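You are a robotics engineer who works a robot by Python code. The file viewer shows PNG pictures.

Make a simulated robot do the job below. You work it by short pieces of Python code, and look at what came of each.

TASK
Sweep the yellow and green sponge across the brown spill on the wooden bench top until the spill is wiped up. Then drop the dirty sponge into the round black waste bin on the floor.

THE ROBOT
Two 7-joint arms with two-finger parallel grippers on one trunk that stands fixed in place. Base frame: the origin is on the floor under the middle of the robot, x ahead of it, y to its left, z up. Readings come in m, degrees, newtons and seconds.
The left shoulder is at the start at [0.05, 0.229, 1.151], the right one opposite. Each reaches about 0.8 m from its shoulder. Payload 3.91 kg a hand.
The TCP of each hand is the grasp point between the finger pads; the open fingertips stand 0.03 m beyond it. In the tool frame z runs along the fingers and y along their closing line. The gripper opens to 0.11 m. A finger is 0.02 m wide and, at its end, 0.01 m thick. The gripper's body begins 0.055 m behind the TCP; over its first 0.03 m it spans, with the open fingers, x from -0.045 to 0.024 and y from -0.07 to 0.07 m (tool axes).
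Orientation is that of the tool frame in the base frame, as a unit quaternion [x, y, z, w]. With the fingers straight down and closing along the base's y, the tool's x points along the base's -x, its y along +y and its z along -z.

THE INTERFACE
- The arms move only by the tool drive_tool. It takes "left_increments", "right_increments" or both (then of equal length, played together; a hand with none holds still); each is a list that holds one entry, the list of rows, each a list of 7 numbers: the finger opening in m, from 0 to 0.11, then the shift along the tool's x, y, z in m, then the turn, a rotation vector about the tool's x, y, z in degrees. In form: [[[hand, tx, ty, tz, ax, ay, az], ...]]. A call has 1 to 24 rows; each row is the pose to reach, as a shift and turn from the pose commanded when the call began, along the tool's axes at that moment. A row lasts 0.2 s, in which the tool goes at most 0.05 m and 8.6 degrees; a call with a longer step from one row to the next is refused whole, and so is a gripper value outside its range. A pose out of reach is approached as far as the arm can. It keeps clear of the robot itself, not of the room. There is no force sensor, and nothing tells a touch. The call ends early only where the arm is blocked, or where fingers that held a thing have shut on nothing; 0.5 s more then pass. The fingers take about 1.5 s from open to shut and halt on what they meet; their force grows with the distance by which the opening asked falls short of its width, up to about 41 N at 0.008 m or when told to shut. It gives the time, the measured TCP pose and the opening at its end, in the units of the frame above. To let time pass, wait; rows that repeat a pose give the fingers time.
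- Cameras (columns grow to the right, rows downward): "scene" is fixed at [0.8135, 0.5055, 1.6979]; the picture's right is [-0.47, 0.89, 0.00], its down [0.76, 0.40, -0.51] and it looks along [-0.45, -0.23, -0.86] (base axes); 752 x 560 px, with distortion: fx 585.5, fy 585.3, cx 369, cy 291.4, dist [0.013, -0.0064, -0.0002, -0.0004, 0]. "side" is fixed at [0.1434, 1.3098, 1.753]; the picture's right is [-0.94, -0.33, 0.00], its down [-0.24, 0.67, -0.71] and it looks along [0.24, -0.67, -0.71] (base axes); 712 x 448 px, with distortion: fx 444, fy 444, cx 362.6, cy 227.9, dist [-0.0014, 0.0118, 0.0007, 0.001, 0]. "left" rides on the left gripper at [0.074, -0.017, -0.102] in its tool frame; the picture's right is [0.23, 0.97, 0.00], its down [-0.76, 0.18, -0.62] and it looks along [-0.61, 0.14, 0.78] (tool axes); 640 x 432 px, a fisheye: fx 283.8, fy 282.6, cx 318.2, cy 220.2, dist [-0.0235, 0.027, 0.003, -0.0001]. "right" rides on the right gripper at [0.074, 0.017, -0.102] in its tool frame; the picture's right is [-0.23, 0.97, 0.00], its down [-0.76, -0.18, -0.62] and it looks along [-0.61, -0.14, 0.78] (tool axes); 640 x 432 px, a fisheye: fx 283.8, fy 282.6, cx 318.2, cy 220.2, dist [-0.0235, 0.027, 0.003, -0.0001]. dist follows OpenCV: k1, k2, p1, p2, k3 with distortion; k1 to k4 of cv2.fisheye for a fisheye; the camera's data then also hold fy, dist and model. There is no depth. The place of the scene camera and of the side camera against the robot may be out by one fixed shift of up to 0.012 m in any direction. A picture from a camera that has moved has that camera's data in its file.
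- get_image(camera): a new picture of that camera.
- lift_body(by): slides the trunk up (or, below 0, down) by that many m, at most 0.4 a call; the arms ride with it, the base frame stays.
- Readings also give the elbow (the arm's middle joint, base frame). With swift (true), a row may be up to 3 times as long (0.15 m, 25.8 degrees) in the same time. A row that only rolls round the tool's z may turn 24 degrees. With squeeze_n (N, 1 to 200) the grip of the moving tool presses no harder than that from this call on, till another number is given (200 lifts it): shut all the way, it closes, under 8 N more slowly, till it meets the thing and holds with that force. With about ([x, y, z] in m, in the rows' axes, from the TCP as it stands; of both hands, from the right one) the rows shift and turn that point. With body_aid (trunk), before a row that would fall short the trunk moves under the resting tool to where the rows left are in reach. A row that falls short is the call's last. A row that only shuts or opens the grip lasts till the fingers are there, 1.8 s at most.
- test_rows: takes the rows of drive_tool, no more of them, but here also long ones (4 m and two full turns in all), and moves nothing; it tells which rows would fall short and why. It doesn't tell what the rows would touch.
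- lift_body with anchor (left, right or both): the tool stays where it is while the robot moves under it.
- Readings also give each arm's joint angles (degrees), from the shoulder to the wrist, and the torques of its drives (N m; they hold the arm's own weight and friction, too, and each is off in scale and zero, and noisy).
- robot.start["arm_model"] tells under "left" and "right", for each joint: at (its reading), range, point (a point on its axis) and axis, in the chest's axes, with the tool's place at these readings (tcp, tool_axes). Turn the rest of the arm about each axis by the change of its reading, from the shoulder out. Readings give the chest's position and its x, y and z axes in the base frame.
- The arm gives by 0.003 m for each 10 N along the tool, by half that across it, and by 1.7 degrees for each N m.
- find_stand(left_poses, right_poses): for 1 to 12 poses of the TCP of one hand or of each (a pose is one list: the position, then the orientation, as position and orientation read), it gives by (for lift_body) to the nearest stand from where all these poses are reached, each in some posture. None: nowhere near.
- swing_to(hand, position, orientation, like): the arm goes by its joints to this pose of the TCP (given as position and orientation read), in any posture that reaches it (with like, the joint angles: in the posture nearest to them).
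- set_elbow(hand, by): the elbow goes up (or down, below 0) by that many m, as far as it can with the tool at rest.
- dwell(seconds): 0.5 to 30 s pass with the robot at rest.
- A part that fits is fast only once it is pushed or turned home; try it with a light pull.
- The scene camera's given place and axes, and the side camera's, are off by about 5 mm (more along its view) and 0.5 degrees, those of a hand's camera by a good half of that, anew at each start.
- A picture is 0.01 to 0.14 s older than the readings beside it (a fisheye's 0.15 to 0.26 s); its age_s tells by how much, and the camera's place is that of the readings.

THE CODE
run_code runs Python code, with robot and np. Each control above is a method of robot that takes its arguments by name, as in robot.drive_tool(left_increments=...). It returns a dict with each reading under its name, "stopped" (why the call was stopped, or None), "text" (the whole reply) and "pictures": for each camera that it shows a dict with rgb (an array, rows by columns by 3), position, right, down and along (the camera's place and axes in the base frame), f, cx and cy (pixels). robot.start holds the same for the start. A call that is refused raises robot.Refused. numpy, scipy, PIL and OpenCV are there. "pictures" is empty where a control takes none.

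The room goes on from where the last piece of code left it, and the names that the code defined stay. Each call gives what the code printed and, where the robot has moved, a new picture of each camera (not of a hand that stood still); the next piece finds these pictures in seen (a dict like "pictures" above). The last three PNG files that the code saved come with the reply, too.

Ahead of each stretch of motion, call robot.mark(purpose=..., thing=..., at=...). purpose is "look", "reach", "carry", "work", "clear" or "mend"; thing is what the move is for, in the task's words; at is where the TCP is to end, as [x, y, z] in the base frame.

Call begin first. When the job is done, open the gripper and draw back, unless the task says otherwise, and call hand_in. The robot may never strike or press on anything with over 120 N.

Request:
begin()

```text
The code runs in /workdir/runs/start0.
time: 0.0
left_position: [0.3198, 0.4901, 1.1873]
left_orientation: [0.0, 1.0, 0.001, 0.0]
left_opening: 0.1099
left_joint angles: [14.7, 112.4, 7.2, 96.2, 115.3, -108.7, 9.0]
left_joint torques: [4.26, 9.88, 4.43, -1.53, 0.21, 0.02, 0.04]
left_elbow: [0.0378, 0.5146, 1.2729]
right_position: [0.3487, 0.0531, 1.1819]
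right_orientation: [0.0, 1.0, 0.0, 0.0]
right_opening: 0.1101
right_joint angles: [111.9, 3.7, -72.9, 88.0, -67.6, 108.0, -88.8]
right_joint torques: [11.68, 2.54, 5.79, -1.64, -0.04, 0.0, 0.01]
right_elbow: [0.3344, -0.2326, 1.274]
trunk travel left (down, up): [-0.371, 0.132]
chest position: [-0.0008, -0.0007, 1.1508]
chest axes: [[1.0, 0.0, 0.0], [0.0, 1.0, 0.0], [0.0, 0.0, 1.0]]
at 0 s; pictures: scene, right, left, side
```

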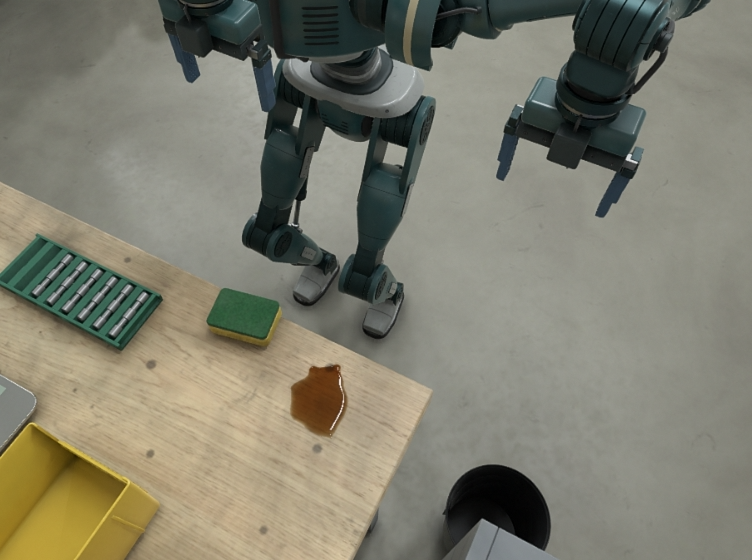

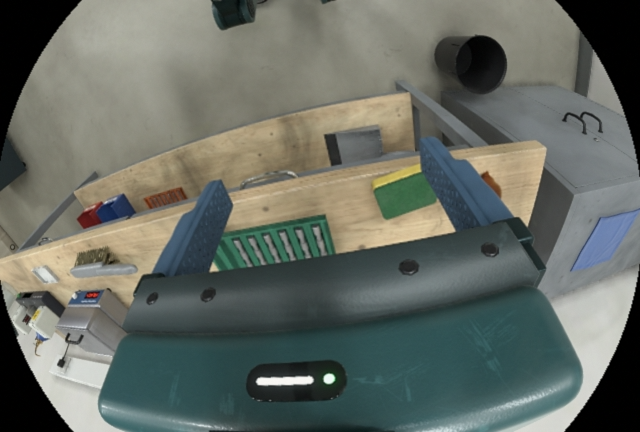

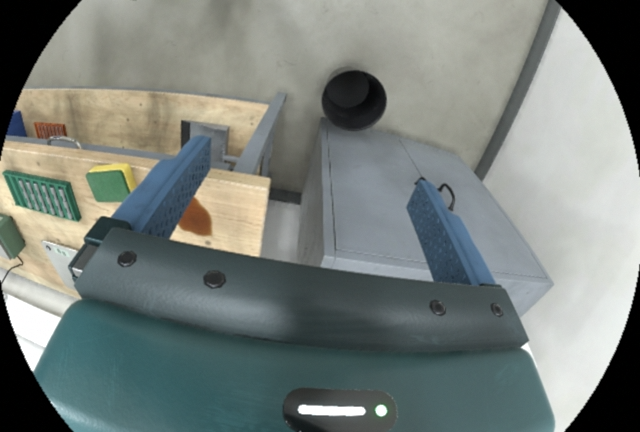

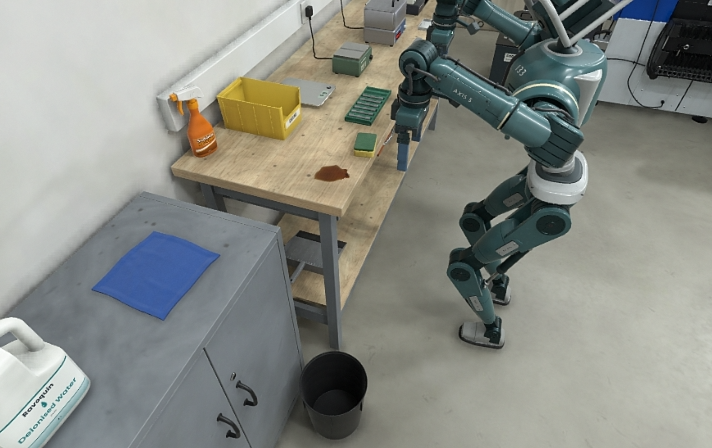

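```python
import cv2, json
from PIL import Image
from scipy.spatial.transform import Rotation as R
S=robot.start
print(S.keys())
P0=S['pictures']
for k,v in P0.items():
    print(k,{a:(b if a!='rgb' else b.shape) for a,b in v.items()})
print(S['arm_model'])
def crop(p,box,sc,name):
    im=Image.fromarray(p['rgb']).crop(box)
    im=im.resize((im.width*sc,im.height*sc),Image.BICUBIC); im.save(name)
crop(P0['scene'],(190,270,450,460),4,'a.png')
crop(P0['side'],(290,110,410,230),8,'b.png')
crop(P0['right'],(350,120,560,260),5,'c.png')
```

```text
dict_keys(['stopped', 'text', 'time', 'left_position', 'left_orientation', 'left_opening', 'left_joint angles', 'left_joint torques', 'left_elbow', 'right_position', 'right_orientation', 'right_opening', 'right_joint angles', 'right_joint torques', 'right_elbow', 'trunk travel left (down, up)', 'chest position', 'chest axes', 'pictures', 'arm_model'])
scene {'position': array([0.8135, 0.5055, 1.6979]), 'right': array([-0.465 ,  0.8853,  0.    ]), 'down': array([ 0.7641,  0.4013, -0.5051]), 'along': array([-0.4472, -0.2349, -0.863 ]), 'f': 585.5, 'cx': 369.0, 'cy': 291.4, 'fy': 585.3, 'dist': array([ 0.013 , -0.0064, -0.0002, -0.0004,  0.    ]), 'model': 'radial', 'age_s': 0.016, 'rgb': (560, 752, 3)}
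right {'position': array([0.2749, 0.0708, 1.2842]), 'right': array([ 2.276e-01,  9.737e-01, -2.000e-04]), 'down': array([ 0.7619, -0.178 ,  0.6227]), 'along': array([ 0.6064, -0.1419, -0.7825]), 'f': 283.8, 'cx': 318.2, 'cy': 220.2, 'fy': 282.6, 'dist': array([-0.0235,  0.027 ,  0.003 , -0.0001]), 'model': 'fisheye', 'age_s': 0.207, 'rgb': (432, 640, 3)}
left {'position': array([0.2457, 0.4698, 1.2895]), 'right': array([-0.2278,  0.9737,  0.    ]), 'down': array([0.7612, 0.1781, 0.6236]), 'along': array([ 0.6072,  0.142 , -0.7818]), 'f': 283.8, 'cx': 318.2, 'cy': 220.2, 'fy': 282.6, 'dist': array([-0.0235,  0.027 ,  0.003 , -0.0001]), 'model': 'fisheye', 'age_s': 0.225, 'rgb': (432, 640, 3)}
side {'position': array([0.1434, 1.3098, 1.753 ]), 'right': array([-0.9426, -0.334 ,  0.    ]), 'down': array([-0.2365,  0.6675, -0.7061]), 'along': array([ 0.2359, -0.6655, -0.7081]), 'f': 444.0, 'cx': 362.6, 'cy': 227.9, 'fy': 444.0, 'dist': array([-0.0014,  0.0118,  0.0007,  0.001 ,  0.    ]), 'model': 'radial', 'age_s': 0.029, 'rgb': (448, 712, 3)}
{'left': {'at': [14.74, 112.37, 7.17, 96.23, 115.34, -108.75, 9.01], 'range': [[-66.0, 170.0], [-23.0, 147.0], [-147.0, 147.0], [2.0, 144.0], [-164.0, 164.0], [-115.0, 115.0], [-172.0, 172.0]], 'point': [[0.05, 0.1646, 0.0], [0.05, 0.229, 0.0], [0.041, 0.315, 0.0342], [0.0386, 0.5147, 0.1214], [0.1284, 0.5188, 0.1604], [0.3192, 0.4887, 0.2261], [0.3193, 0.4887, 0.1711]], 'axis': [[0.0, -1.0, 0.0], [0.9671, 0.0, 0.2544], [0.0969, -0.9247, -0.3681], [0.3541, 0.3777, -0.8555], [-0.9352, 0.1476, -0.3219], [-0.1558, -0.9878, -0.0002], [-0.0006, -0.0001, 1.0]], 'slides': [False, False, False, False, False, False, False], 'tcp': [0.3193, 0.4887, 0.0361], 'tool_axes': [[-1.0, -0.0009, -0.0006], [-0.0009, 1.0, 0.0001], [0.0006, 0.0001, -1.0]]},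 'right': {'at': [111.9, 3.7, -72.86, 88.01, -67.63, 108.0, -88.76], 'range': [[-66.0, 170.0], [-23.0, 147.0], [-147.0, 147.0], [2.0, 144.0], [-164.0, 164.0], [-115.0, 115.0], [-172.0, 172.0]], 'point': [[0.05, -0.1646, 0.0], [0.05, -0.229, 0.0], [0.1361, -0.235, 0.0346], [0.336, -0.2299, 0.1213], [0.3525, -0.1406, 0.1582], [0.3484, 0.0533, 0.2213], [0.3484, 0.0533, 0.1663]], 'axis': [[0.0, -1.0, 0.0], [0.373, 0.0, -0.9278], [0.9259, -0.0646, 0.3722], [-0.3741, -0.294, 0.8795], [-0.0205, 0.9508, 0.3091], [-0.9998, -0.0216, 0.0002], [-0.0002, 0.0001, -1.0]], 'slides': [False, False, False, False, False, False, False], 'tcp': [0.3483, 0.0534, 0.0313], 'tool_axes': [[-1.0, 0.0, 0.0002], [0.0, 1.0, 0.0001], [-0.0002, 0.0001, -1.0]]}}
at 0 s; pictures: a.png, b.png, c.png
```

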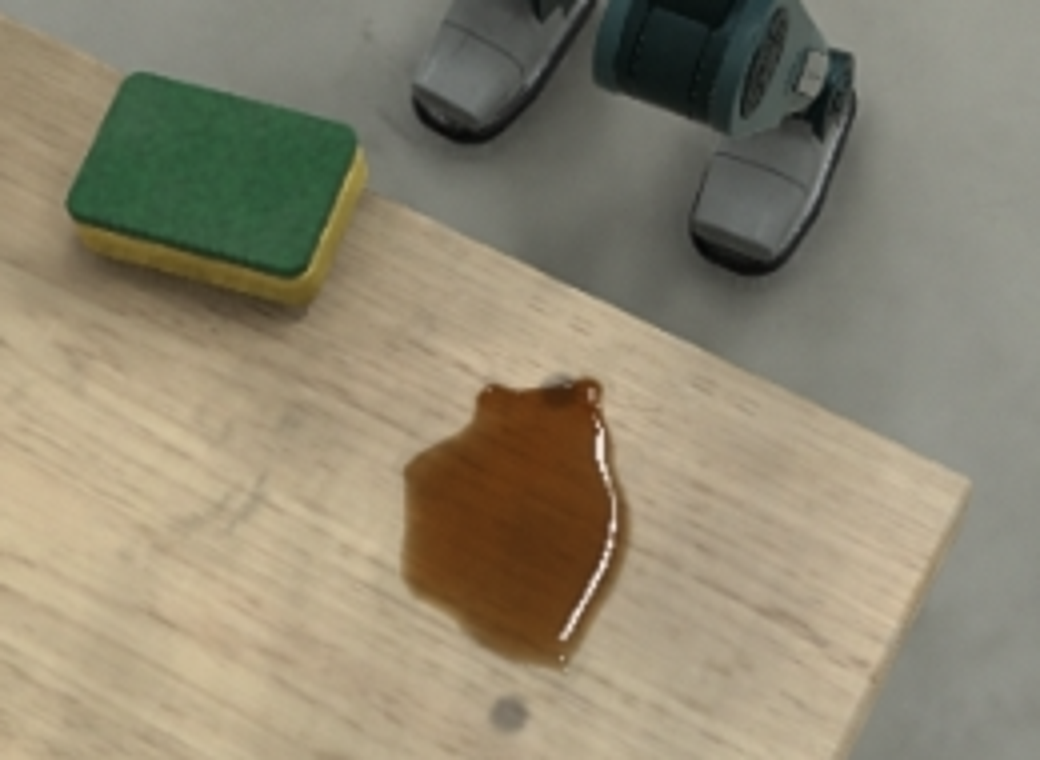

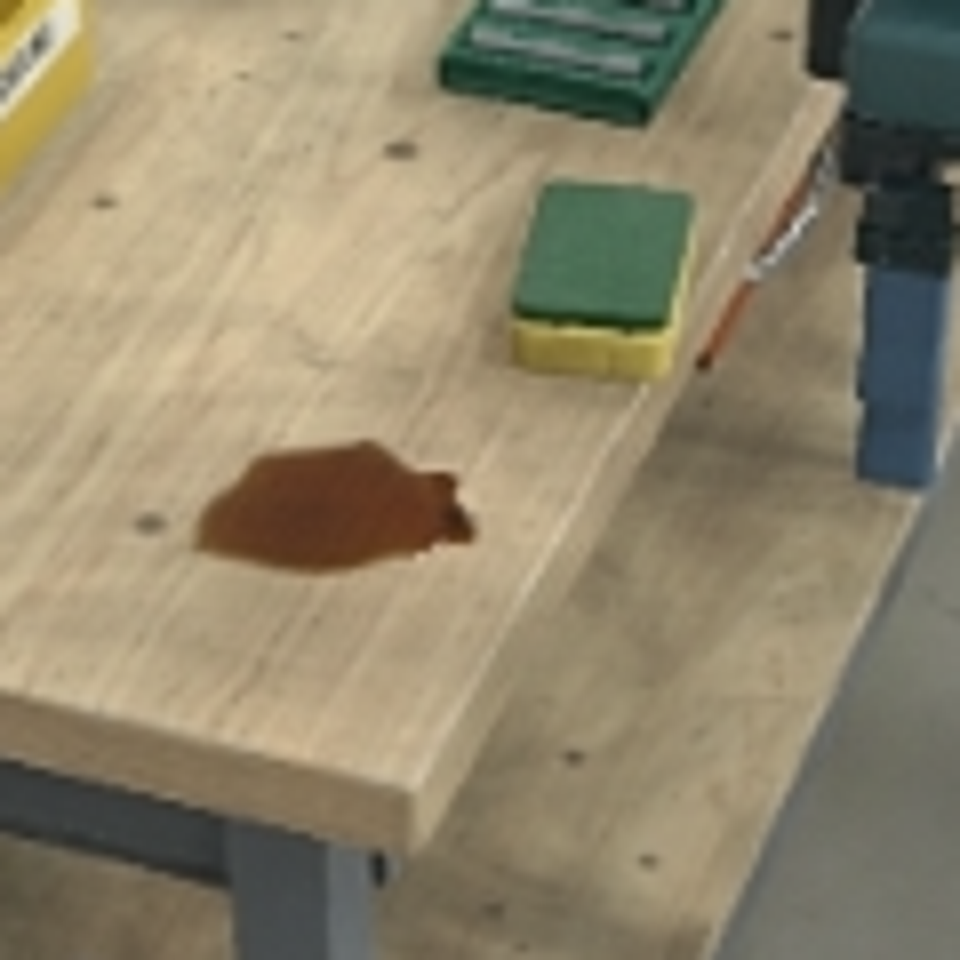

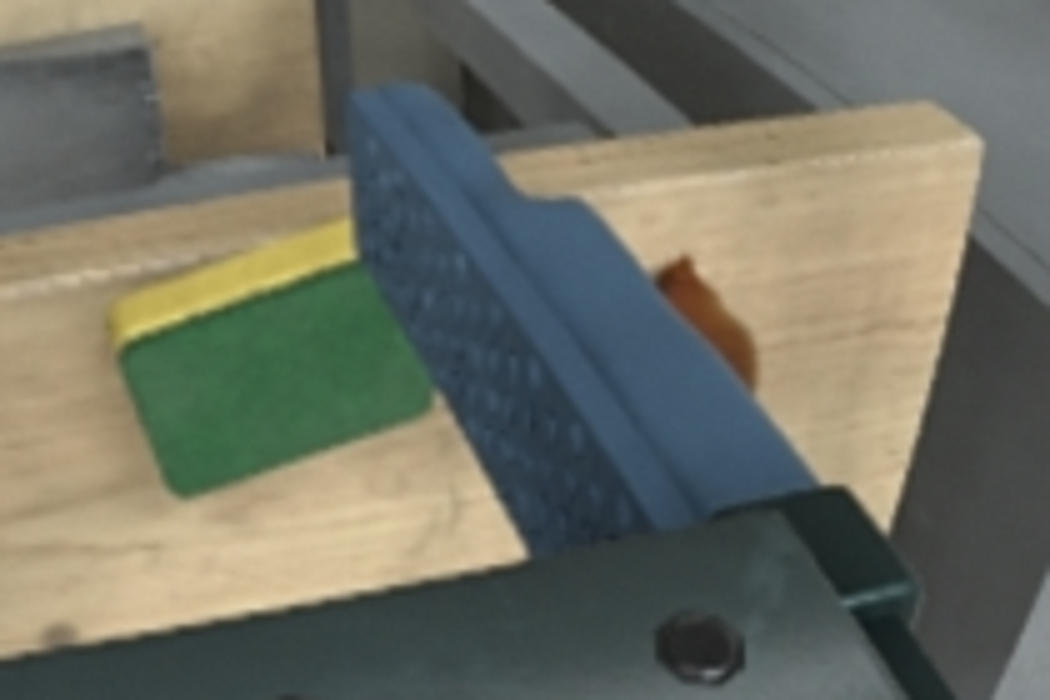

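```python
def Kof(p): return np.array([[p['f'],0,p['cx']],[0,p['fy'],p['cy']],[0,0,1.]])
def Rof(p): return np.array([p['right'],p['down'],p['along']])
def ray(p,uv):
    a=np.array(uv,float).reshape(1,1,2)
    if p['model']=='fisheye': n=cv2.fisheye.undistortPoints(a,Kof(p),np.array(p['dist'],float))
    else: n=cv2.undistortPoints(a,Kof(p),np.array(p['dist'],float))
    d=Rof(p).T@np.array([*n.ravel(),1.]); return np.array(p['position']),d/np.linalg.norm(d)
def proj(p,X):
    X=np.atleast_2d(np.array(X,float)); c=(X-p['position'])@Rof(p).T
    if p['model']=='fisheye': u,_=cv2.fisheye.projectPoints(c.reshape(-1,1,3),np.zeros(3),np.zeros(3),Kof(p),np.array(p['dist'],float))
    else: u,_=cv2.projectPoints(c.reshape(-1,1,3),np.zeros(3),np.zeros(3),Kof(p),np.array(p['dist'],float))
    return u.reshape(-1,2)
def onz(p,uv,z):
    o,d=ray(p,uv); return o+d*(z-o[2])/d[2]
def tri(obs):
    A=np.zeros((3,3));b=np.zeros(3);rs=[]
    for p,uv in obs:
        o,d=ray(p,uv);M=np.eye(3)-np.outer(d,d);A+=M;b+=M@o;rs.append((o,M))
    X=np.linalg.solve(A,b);return X,[round(float(np.linalg.norm(M@(X-o))),4) for o,M in rs]
np.set_printoptions(precision=4,suppress=True,linewidth=160)
sc=lambda x,y:(P0['scene'],(190+x/4-.5,270+y/4-.5))
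sd=lambda x,y:(P0['side'],(290+x/8-.5,110+y/8-.5))
rt=lambda x,y:(P0['right'],(350+x/5-.5,120+y/5-.5))
print('corner',tri([sc(970,482),sd(413,792),rt(980,143)]))
print('corner',tri([sc(970,482),sd(413,792),rt(980,143),(P0['left'],(270,185))]))
print('knot',tri([sc(508,714),sd(150,522)]))
print('spill tip',tri([sc(596,381),sd(474,540),rt(688,256)]))
print('sponge top far right',tri([sc(66,215),sd(545,182),rt(178,503)]))
print('sponge top near right',tri([sc(132,68),sd(697,192),rt(116,348)]))
print('sponge top far left',tri([sc(300,280),sd(510,312),rt(438,408)]))
print('sponge top near left',tri([sc(362,130),sd(670,325)]))
crop(P0['left'],(70,140,290,260),5,'a.png')
crop(P0['side'],(280,330,400,448),7,'b.png')
crop(P0['left'],(300,50,410,150),8,'c.png')
```

```text
corner (array([0.5073, 0.4471, 0.8958]), [0.0057, 0.0067, 0.0019])
corner (array([0.5055, 0.4471, 0.8935]), [0.0051, 0.0083, 0.0011, 0.0057])
knot (array([0.6576, 0.3447, 0.9035]), [0.0056, 0.0056])
spill tip (array([0.5357, 0.3106, 0.8997]), [0.0053, 0.0066, 0.0028])
sponge top far right (array([0.5789, 0.1127, 0.929 ]), [0.0048, 0.0062, 0.0031])
sponge top near right (array([0.5157, 0.0988, 0.9292]), [0.0052, 0.0071, 0.0044])
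sponge top far left (array([0.5606, 0.2031, 0.9276]), [0.005, 0.0064, 0.0034])
sponge top near left (array([0.4993, 0.1915, 0.9314]), [0.0054, 0.0054])
at 0 s; pictures: a.png, b.png, c.png
```

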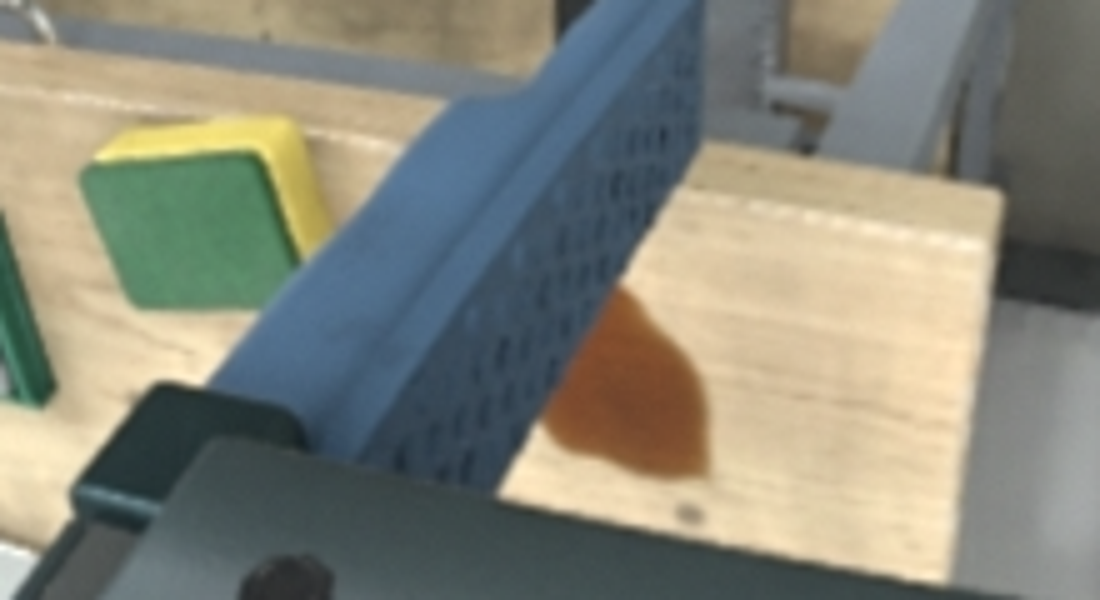

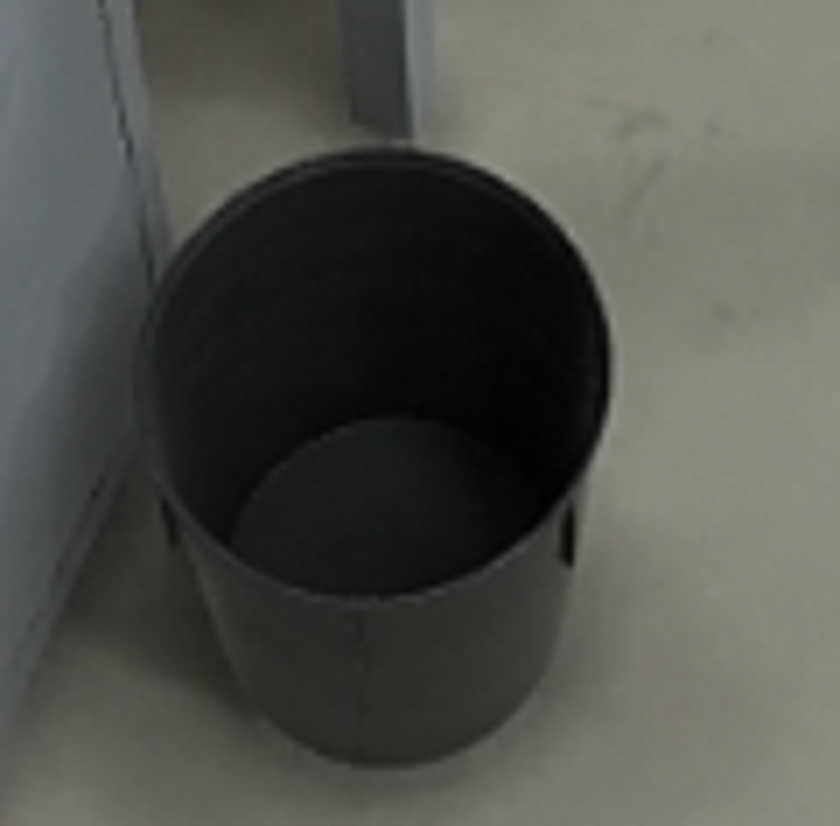

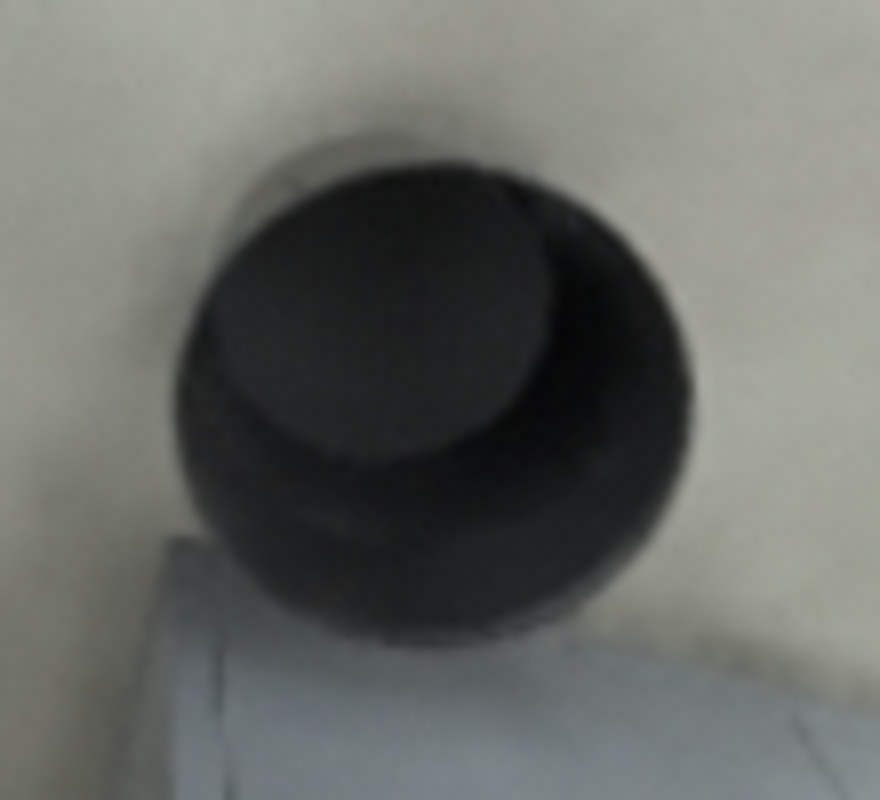

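```python
from scipy.optimize import least_squares
lf=lambda x,y:(P0['left'],(70+x/5-.5,140+y/5-.5))
rim_side=[(280+x/7-.5,330+y/7-.5) for x,y in [(385,146),(612,360),(370,603),(135,385),(220,205),(550,215),(560,502),(200,540)]]
rim_left=[(300+x/8-.5,50+y/8-.5) for x,y in [(440,160),(694,400),(440,648),(172,410),(620,230),(620,565),(250,575),(260,228)]]
rim_scene=[(495,465),(551,522),(446,505),(465,473),(530,481)]
def res(q):
    r=[]
    for c,pts in (('side',rim_side),('left',rim_left),('scene',rim_scene)):
        for uv in pts: r.append(np.linalg.norm(onz(P0[c],uv,q[2])[:2]-q[:2])-q[3])
    return r
s=least_squares(res,[.4,.7,.3,.12]);print(s.x,np.array(s.fun))
print('cabinet corner',tri([(P0['scene'],(482,519)),(P0['side'],(280,227))]))
from PIL import ImageDraw
def overlay(p,box,scl,pts,name):
    im=Image.fromarray(p['rgb']).crop(box);im=im.resize((im.width*scl,im.height*scl),Image.BICUBIC);d=ImageDraw.Draw(im)
    for u in proj(p,pts):
        x,y=(u[0]+.5-box[0])*scl,(u[1]+.5-box[1])*scl; d.ellipse((x-3,y-3,x+3,y+3),fill='red')
    im.save(name)
def tips(pos,q,op):
    return np.array([np.array(pos)+R.from_quat(q).apply([x,s*(op/2+t),.03]) for s in(-1,1) for x in(-.01,.01) for t in (0,.01)])
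TL=tips(S['left_position'],S['left_orientation'],.11);TR=tips(S['right_position'],S['right_orientation'],.11)
overlay(P0['scene'],(480,120,660,230),6,TL,'a.png')
overlay(P0['scene'],(150,20,300,130),6,TR,'b.png')
overlay(P0['side'],(380,110,440,190),10,TL,'c.png')
```

```text
[0.4749 0.6601 0.2605 0.1211] [ 0.0007 -0.0107 -0.0013  0.0084  0.0074 -0.0079 -0.0109  0.0056  0.0059 -0.0013 -0.0079  0.0019  0.0043 -0.0093 -0.0054  0.0039  0.0055  0.0046 -0.0022
  0.0034  0.0053]
cabinet corner (array([0.6365, 0.5774, 0.9012]), [0.0048, 0.0048])
at 0 s; pictures: a.png, b.png, c.png
```

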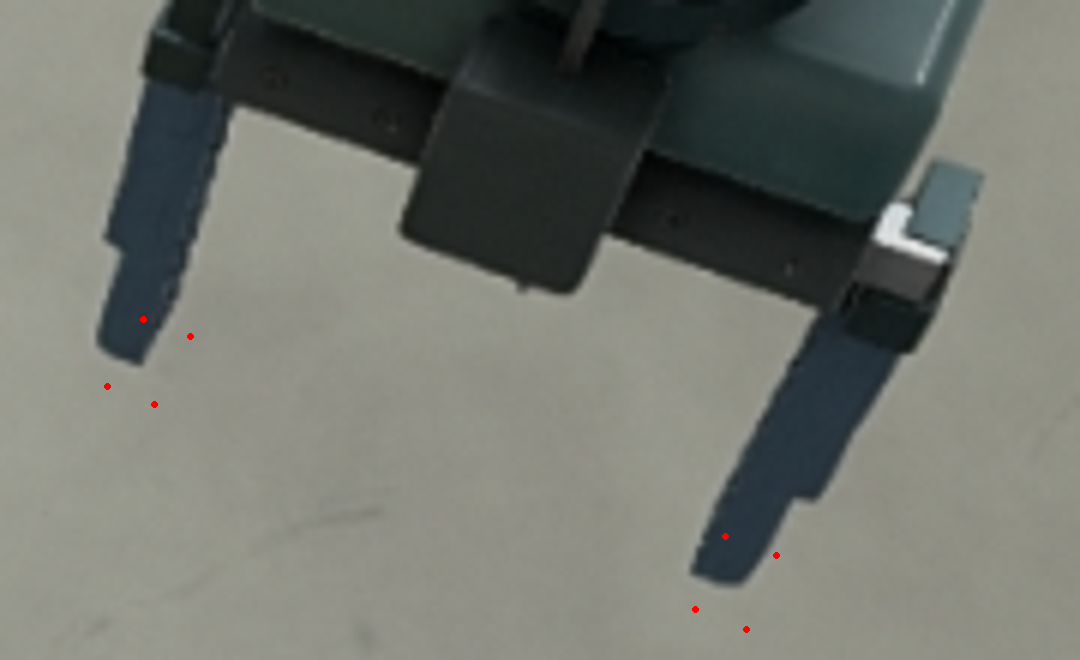

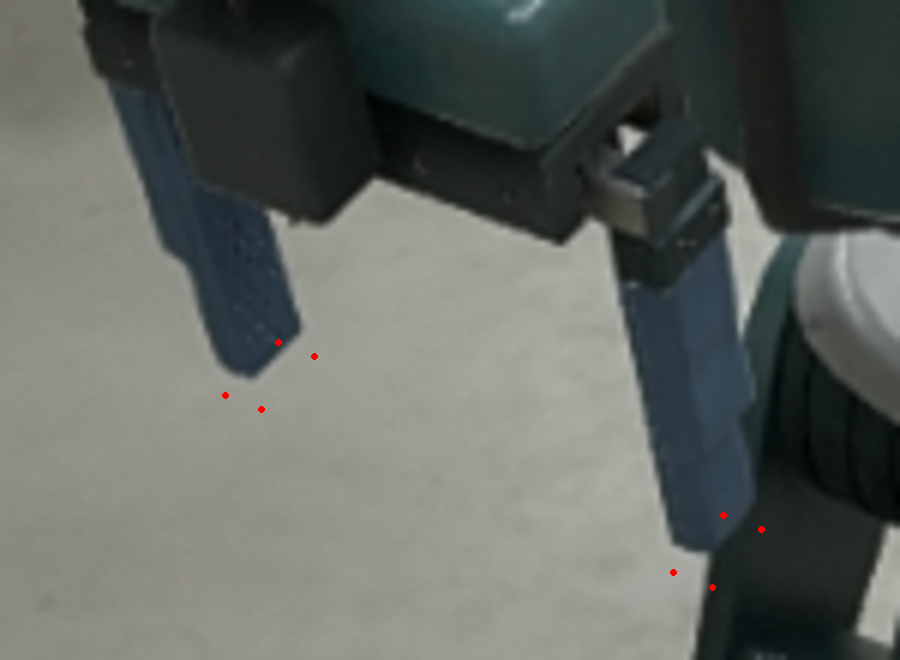

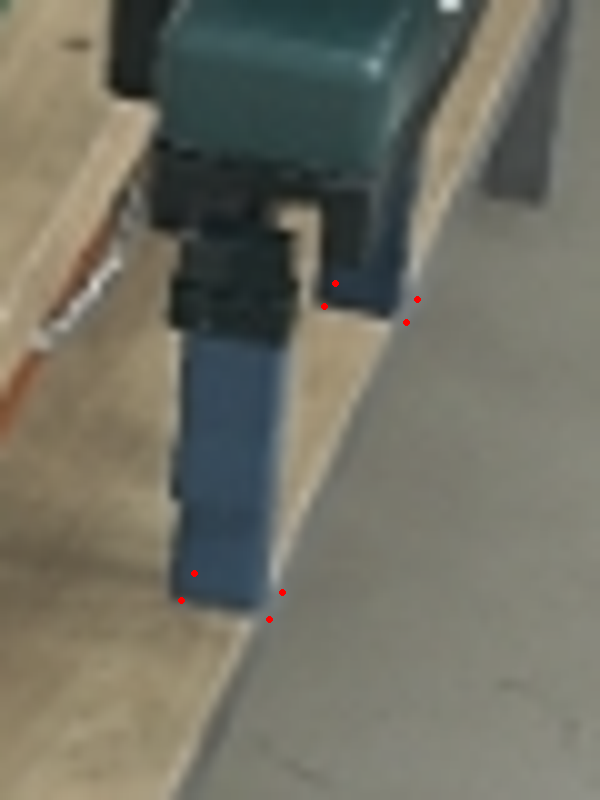

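```python
overlay(P0['left'],(160,120,480,240),4,TL,'a.png')
overlay(P0['right'],(180,120,480,240),4,TR,'b.png')
crop(P0['scene'],(195,275,295,360),10,'c.png')
```

```text
at 0 s; pictures: a.png, b.png, c.png
```

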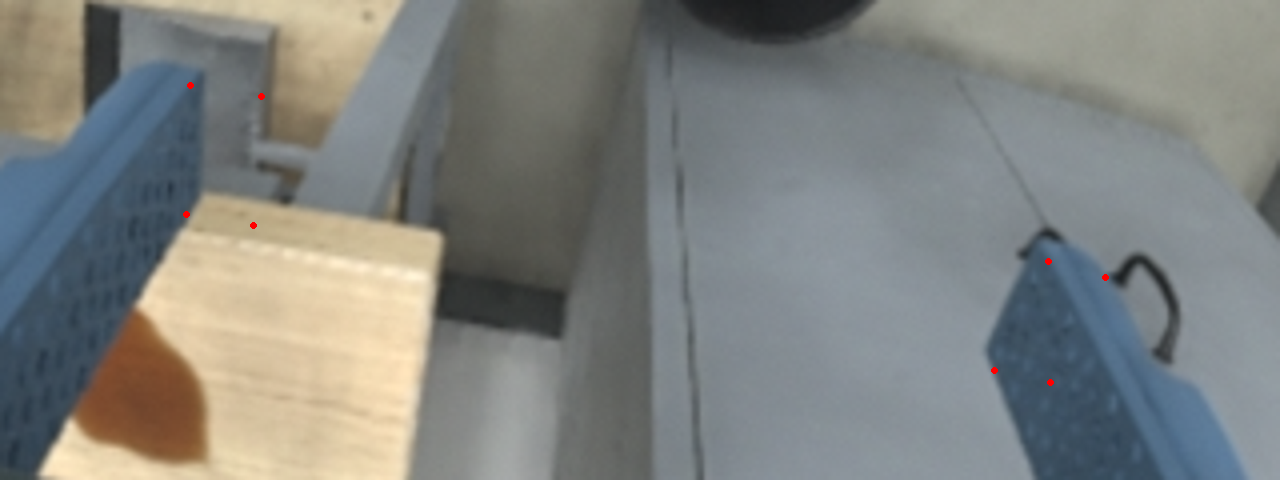

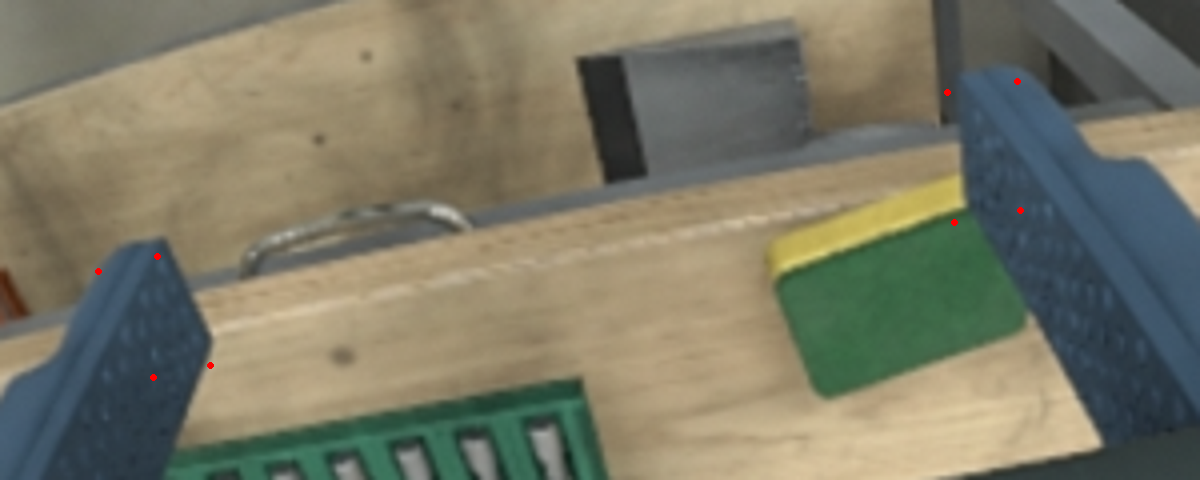

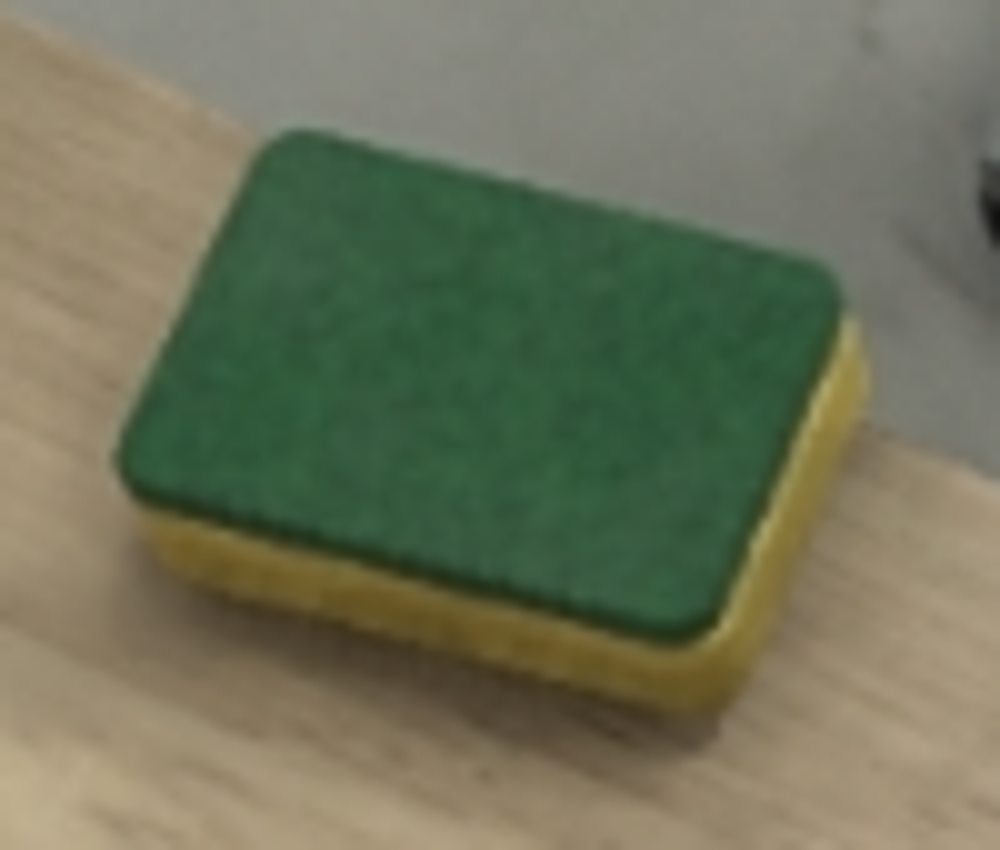

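```python
def C(box,s): return lambda x,y:(box[0]+x/s-.5,box[1]+y/s-.5)
cs1,cs2,cd1,cl1,cr1=C((480,120),6),C((150,20),6),C((380,110),10),C((160,120),4),C((180,120),4)
def tp(h,x,y,z=.03,rd=S): return np.array(rd[h+'_position'])+R.from_quat(rd[h+'_orientation']).apply([x,y,z])
known=[('scene',P0['scene'],cs1(143,366),tp('left',-.01,-.055)),('scene',P0['scene'],cs1(690,574),tp('left',-.01,.055)),
('scene',P0['scene'],cs2(252,380),tp('right',-.01,-.055)),('scene',P0['scene'],cs2(302,330),tp('right',.01,-.055)),('scene',P0['scene'],cs2(672,545),tp('right',-.01,.055)),
('side',P0['side'],cd1(170,598),tp('left',-.01,.064)),('side',P0['side'],cd1(258,612),tp('left',.01,.064)),('side',P0['side'],cd1(318,305),tp('left',-.01,-.055)),('side',P0['side'],cd1(394,319),tp('left',.01,-.055)),
('left',P0['left'],cl1(1042,236),tp('left',.01,.055)),('left',P0['left'],cl1(986,350),tp('left',-.01,.055)),
('right',P0['right'],cr1(163,237),tp('right',.01,-.055)),('right',P0['right'],cr1(213,342),tp('right',-.01,-.055))]
N=lambda n,f:(lambda x,y:(n,*f(x,y)))
SC,SD,RT,LF=N('scene',sc),N('side',sd),N('right',rt),N('left',lf)
feats={'corner':('b',[SC(970,482),SD(413,792),RT(982,143),LF(998,243)]),
'knot':('b',[SC(508,714),SD(150,522),LF(690,514)]),
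'tip':('b',[SC(599,381),SD(474,540),RT(688,256)]),
'tip2':('b',[SC(564,668),SD(194,548),LF(709,478)]),
'knot2':('b',[('scene',P0['scene'],(150.5,364.5)),SD(400,151),RT(60,635)]),
'knot3':('b',[('scene',P0['scene'],(127,259.5)),SD(783,36),('right',P0['right'],cr1(343,355))]),
'sfr':('s',[SC(68,208),SD(547,184),RT(180,498),LF(133,308)]),
'snr':('s',[SC(133,73),SD(694,194),RT(119,352),LF(80,175)]),
'sfl':('s',[SC(298,270),SD(513,308),RT(434,406)]),
'snl':('s',[SC(356,130),SD(668,320),LF(256,156)])}
def corr(p,q):
    p=dict(p);Rm=Rof(p);Rn=R.from_rotvec(q[3:]).as_matrix()@Rm
    p['position']=np.array(p['position'])+Rm.T@q[:3];p['right'],p['down'],p['along']=Rn;return p
cams=['scene','side','left','right']
def BA(known,feats,kw=1.5):
    names=list(feats)
    x0=np.r_[np.zeros(24),.897,.929,np.concatenate([tri([o[1:] for o in feats[n][1]])[0][:2] for n in names])]
    def res(x):
        Q={c:x[6*i:6*i+6] for i,c in enumerate(cams)};r=[]
        for c in cams:
            s=(.008,.009) if c in('scene','side') else (.003,.005)
            r+=list(Q[c][:3]/s[0])+list(Q[c][3:]/s[1])
        for c,p,uv,X in known: r+=list((proj(corr(p,Q[c]),X)[0]-uv)/(kw if c in('scene','side') else 4))
        for i,n in enumerate(names):
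            X=np.r_[x[26+2*i:28+2*i],x[24] if feats[n][0]=='b' else x[25]]
            for c,p,uv in feats[n][1]: r+=list((proj(corr(p,Q[c]),X)[0]-uv)/(.6 if feats[n][0]=='b' else 1.))
        return np.array(r)
    s=least_squares(res,x0,x_scale=.01);cov=np.linalg.inv(s.jac.T@s.jac)
    Q={c:s.x[6*i:6*i+6] for i,c in enumerate(cams)}
    print('cost',s.cost,'zb,zs',s.x[24:26],np.sqrt(np.diag(cov))[24:28]);print(Q)
    F={n:s.x[26+2*i:28+2*i] for i,n in enumerate(names)};print(F);return Q,F,s.x[24],s.x[25]
Q,F,zb,zs=BA(known,feats)
ctr=(F['sfr']+F['snr']+F['sfl']+F['snl'])/4;la=(F['sfl']+F['snl']-F['sfr']-F['snr'])/2;sa=(F['sfl']+F['sfr']-F['snl']-F['snr'])/2
print(ctr,np.linalg.norm(la),np.linalg.norm(sa),np.degrees(np.arctan2(la[1],la[0])),np.degrees(np.arctan2(sa[1],sa[0])))
def ortho(p,z,x0=.46,x1=.76,y0=.05,y1=.47,res=.0005):
    xs=np.arange(x1,x0,-res);ys=np.arange(y1,y0,-res);X,Y=np.meshgrid(xs,ys,indexing='ij')
    u=proj(p,np.c_[X.ravel(),Y.ravel(),np.full(X.size,z)]).reshape(*X.shape,2).astype(np.float32)
    im=cv2.remap(p['rgb'],u[...,0],u[...,1],cv2.INTER_CUBIC);return im,X,Y
def grid(im,X,Y):
    im=im.copy();res=X[0,0]-X[1,0]
    for x in np.arange(0,1,.05):
        i=int(round((X[0,0]-x)/res))
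        if 0<=i<im.shape[0]: im[i,::3]=(0,0,255);cv2.putText(im,'%.2f'%x,(2,i-2),0,.4,(0,0,255))
    for y in np.arange(0,1,.05):
        j=int(round((Y[0,0]-y)/res))
        if 0<=j<im.shape[1]: im[::3,j]=(0,0,255);cv2.putText(im,'%.2f'%y,(j+2,12),0,.4,(0,0,255))
    return im
Image.fromarray(grid(*ortho(corr(P0['scene'],Q['scene']),zb))).save('a.png')
Image.fromarray(grid(*ortho(corr(P0['scene'],Q['scene']),zs))).save('b.png')
def res(q):
    r=[]
    for c,pts in (('side',rim_side),('left',rim_left),('scene',rim_scene)):
        for uv in pts: r.append(np.linalg.norm(onz(corr(P0[c],Q[c]),uv,q[2])[:2]-q[:2])-q[3])
    return r
s=least_squares(res,[.4,.7,.3,.12]);print('bin',s.x,np.array(s.fun))
```

```text
cost 12.954990897043784 zb,zs [0.8963 0.9278] [0.0021 0.002  0.0014 0.0012]
{'scene': array([-0.0023,  0.0046, -0.0015,  0.0028, -0.0047, -0.0022]), 'side': array([-0.0027,  0.0013,  0.0006, -0.0003, -0.0064,  0.0032]), 'left': array([ 0.0007,  0.0023,  0.004 ,  0.0008, -0.0049, -0.0036]), 'right': array([-0.0007,  0.0025, -0.0016,  0.0023, -0.0015,  0.0025])}
{'corner': array([0.5075, 0.4499]), 'knot': array([0.6578, 0.3433]), 'tip': array([0.5364, 0.3123]), 'tip2': array([0.6352, 0.3524]), 'knot2': array([0.6633, 0.0659]), 'knot3': array([ 0.5336, -0.0836]), 'sfr': array([0.5775, 0.1131]), 'snr': array([0.518 , 0.1006]), 'sfl': array([0.5594, 0.2021]), 'snl': array([0.4997, 0.1895])}
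[0.5387 0.1513] 0.09078309850518718 0.06090530005684877 101.57091001278178 11.925021637879151
bin [0.473  0.664  0.2667 0.119 ] [ 0.0025  0.     -0.0005  0.0007  0.0026  0.0009 -0.0028  0.0004  0.0029  0.0015 -0.002   0.0013  0.0035 -0.0035 -0.0026  0.0009 -0.004   0.0041 -0.0003
 -0.0027 -0.0027]
at 0 s; pictures: a.png, b.png
```

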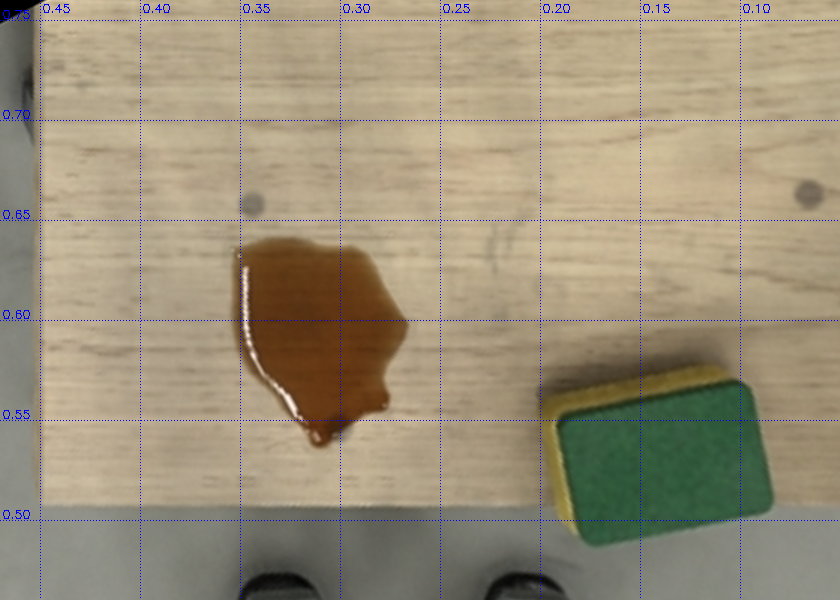

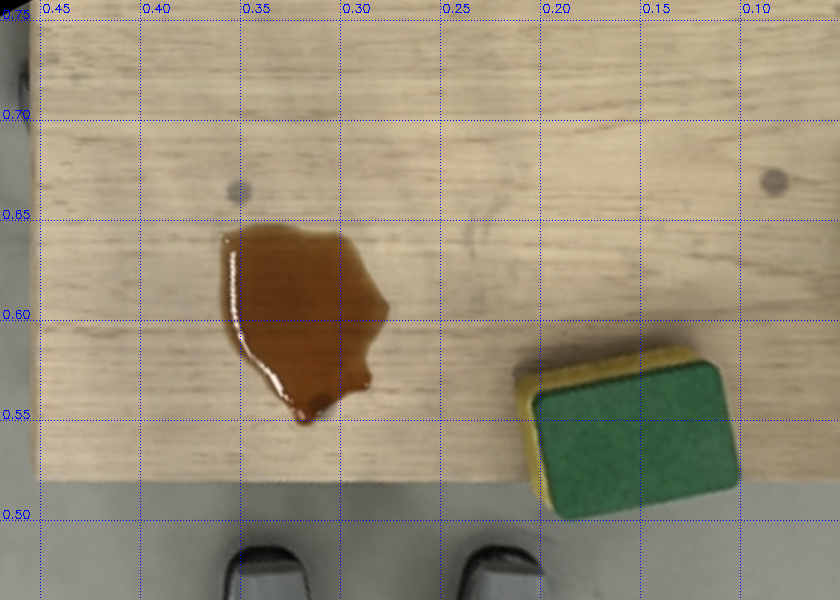

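```python
from scipy.spatial.transform import Slerp
R0=R.from_quat([0,1,0,0])
def yawR(a): return R.from_euler('z',a,degrees=True)*R0
cmd={'p':np.array(S['left_position']),'R':R.from_quat(S['left_orientation'])}
def rows_of(poses):
    Ri=cmd['R'].inv()
    return [[float(g),*map(float,Ri.apply(np.array(p)-cmd['p'])),*map(float,(Ri*r).as_rotvec(degrees=True))] for p,r,g in poses]
def steps(poses):
    ps=[cmd['p']]+[np.array(a[0]) for a in poses];rs=[cmd['R']]+[a[1] for a in poses]
    return max(np.linalg.norm(b-a) for a,b in zip(ps,ps[1:])),max(np.degrees((a.inv()*b).magnitude()) for a,b in zip(rs,rs[1:]))
def drive(poses,**k):
    r=robot.drive_tool(left_increments=[rows_of(poses)],**k)
    cmd['p'],cmd['R']=np.array(poses[-1][0],float),poses[-1][1];print(r['text']);return r
def ease(n,a=.25):
    t=np.linspace(0,1,2001);v=np.minimum(1,np.minimum(t,1-t)/a);v=v*v*(3-2*v);s=np.cumsum(v);s/=s[-1];return np.interp(np.arange(1,n+1)/n,t,s)
def bez(cp,s):
    from math import comb
    cp=np.array(cp,float);n=len(cp)-1;t=np.linspace(0,1,600)[:,None]
    B=sum(comb(n,i)*t**i*(1-t)**(n-i)*cp[i] for i in range(n+1));L=np.r_[0,np.cumsum(np.linalg.norm(np.diff(B,axis=0),axis=1))];L/=L[-1]
    return np.c_[[np.interp(s,L,B[:,k]) for k in range(3)]].T
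def path(cp,R1,g0,g1,n,a=.25):
    s=ease(n,a);P=bez([cmd['p']]+list(cp),s);sl=Slerp([0,1],R.concatenate([cmd['R'],R1]))
    return [(P[i],sl(min(1,s[i])),g0+(g1-g0)*s[i]) for i in range(n)]
Rg=yawR(11.7-90)
pre=np.array([.539,.152,1.0])
pp=path([[.48,.40,1.17],[.539,.152,1.12],pre],Rg,.11,.095,16)
print(steps(pp))
extra=[([.539,.152,.935],Rg,.095),([.539,.152,.96],Rg,.095),([.52,.31,.96],yawR(-90),.095),([.52,.31,.933],yawR(-90),.095),([.62,.31,.933],yawR(-90),.095),([.645,.31,.933],yawR(-90),.095),([.68,.31,.933],yawR(-90),.095)]
t=robot.test_rows(left_increments=[rows_of(pp+extra)]);print(t)
for z in (.45,.55,.65):
    print(z,robot.find_stand(left_poses=[[.47,.664,z,*yawR(-60).as_quat()]])['text'])
for x in (.63,.64,.65,.66,.68):
    print(x,robot.find_stand(left_poses=[[x,.31,.933,*yawR(-90).as_quat()]])['text'])
```

```text
(np.float64(0.04020357704846594), np.float64(6.525005864732523))
{'stopped': None, 'text': 'left hand would fall short: row 13, 14, 15, 16, 17, 18, 19, 21, 22, 23 (row 13: joint 1, 2 at its end (1 is at the shoulder); short by 0.039 m and 6.0 degrees; no clear posture reaches the last pose from here; it does with the tool turned by [21.0, -21.0, 0.0] degrees about the base axes; with body_aid the robot looks for a place from which the rows are in reach)', 'left hand would fall short': 'row 13, 14, 15, 16, 17, 18, 19, 21, 22, 23 (row 13: joint 1, 2 at its end (1 is at the shoulder); short by 0.039 m and 6.0 degrees; no clear posture reaches the last pose from here; it does with the tool turned by [21.0, -21.0, 0.0] degrees about the base axes; with body_aid the robot looks for a place from which the rows are in reach)', 'pictures': {}}
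0.45 by: None
0.55 by: None
0.65 by: None
0.63 by: None
0.64 by: None
0.65 by: None
0.66 by: None
0.68 by: None
at 0 s; pictures: scene, side
```

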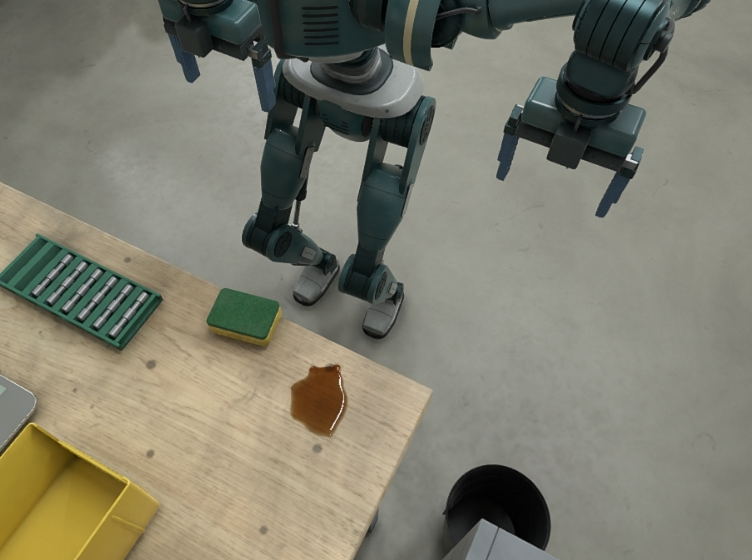

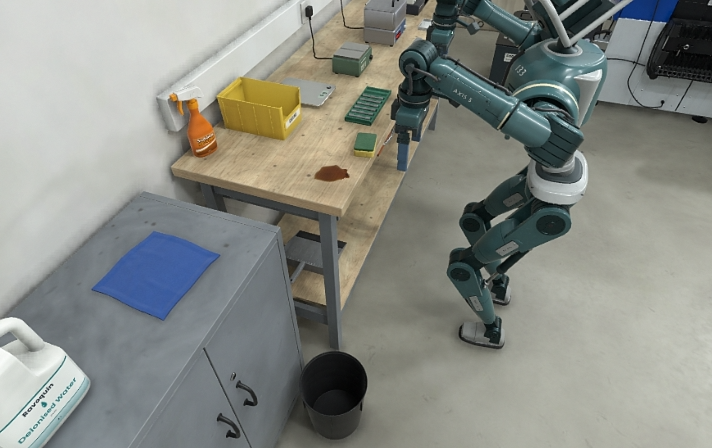

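```python
AM=S['arm_model']
def fk(q,h='left',chest=np.array([0,0,1.151])):
    m=AM[h];Rm=np.eye(3);t=np.zeros(3);pts=[];axs=[]
    for i in range(7):
        p=np.array(m['point'][i]);a=np.array(m['axis'][i]);a=a/np.linalg.norm(a)
        pts.append(Rm@p+t+chest);axs.append(Rm@a)
        Ri=R.from_rotvec(a*np.radians(q[i]-m['at'][i])).as_matrix()
        t=t+Rm@(p-Ri@p);Rm=Rm@Ri
    return Rm@np.array(m['tcp'])+t+chest,R.from_matrix(Rm@np.array(m['tool_axes']).T),np.array(pts),np.array(axs)
rng=np.array(AM['left']['range'])
def ik(p,Rr,q0,ez=None,chest=np.array([0,0,1.151])):
    def f(q):
        a,b,pts,_=fk(q,chest=chest)
        return np.r_[(a-p)*100,(Rr.inv()*b).as_rotvec()*30,(q-q0)*1e-4,[(pts[3][2]-ez)*3] if ez is not None else []]
    s=least_squares(f,np.clip(q0,rng[:,0]+1,rng[:,1]-1),bounds=(rng[:,0],rng[:,1]))
    return s.x,np.linalg.norm(s.fun[:6]),fk(s.x,chest=chest)[2][3]
q0=np.array(S['left_joint angles'])
for j4 in (2,10,20,30,40,50,60):
    q=q0.copy();q[3]=j4;pts=fk(q)[2];print(j4,np.linalg.norm(pts[5]-pts[1]))
for ez in (1.05,1.1,1.15,1.2,1.25,1.3):
    print(ez,*ik(pre,Rg,np.array([90,30,-70,70,100,-100,0.]),ez))
for x in (.56,.58,.59,.60,.61,.62):
    print(x,[robot.find_stand(left_poses=[[x,.31,.933,*yawR(a).as_quat()]])['text'] for a in (-90,0)])
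print(robot.find_stand(left_poses=[[*pre,*Rg.as_quat()],[.539,.152,.935,*Rg.as_quat()]])['text'])
```

```text
2 0.6105497971537588
10 0.611111266467969
20 0.6076284999569617
30 0.5995225859589923
40 0.5868552679608431
50 0.5697230400498887
60 0.5482564209546441
1.05 [  71.6647   22.6249  -52.0861   78.8755   65.2698 -115.      -33.3554] 0.002386743844492483 [0.3312 0.3337 1.0708]
1.1 [  77.9194   26.242   -63.1078   78.8731   74.4821 -108.4711  -30.7828] 1.2770738632376994e-06 [0.3315 0.35   1.1   ]
1.15 [ 89.1877  29.4351 -81.5     78.8745  87.7161 -97.8119 -29.0738] 7.285442087891334e-07 [0.3297 0.3641 1.15  ]
1.2 [100.7768  29.3179 -99.8556  78.8755 100.0782 -87.4216 -29.7837] 1.2650548904949154e-06 [0.3257 0.3636 1.2   ]
1.25 [ 112.0849   25.8313 -118.4087   78.8763  113.5431  -76.9455  -32.9757] 2.3378917221456803e-06 [0.3193 0.3482 1.25  ]
1.3 [ 122.7024   18.0307 -138.1688   78.8769  131.3354  -66.0022  -40.2936] 5.041359945730979e-06 [0.3096 0.3122 1.2999]
0.56 ['by: 0.0', 'by: 0.0']
0.58 ['by: 0.0', 'by: 0.0']
0.59 ['by: 0.0', 'by: 0.0']
0.6 ['by: 0.0', 'by: 0.0']
0.61 ['by: 0.0', 'by: 0.0']
0.62 ['by: 0.0', 'by: 0.0']
by: 0.0
at 0 s; pictures: scene, side
```

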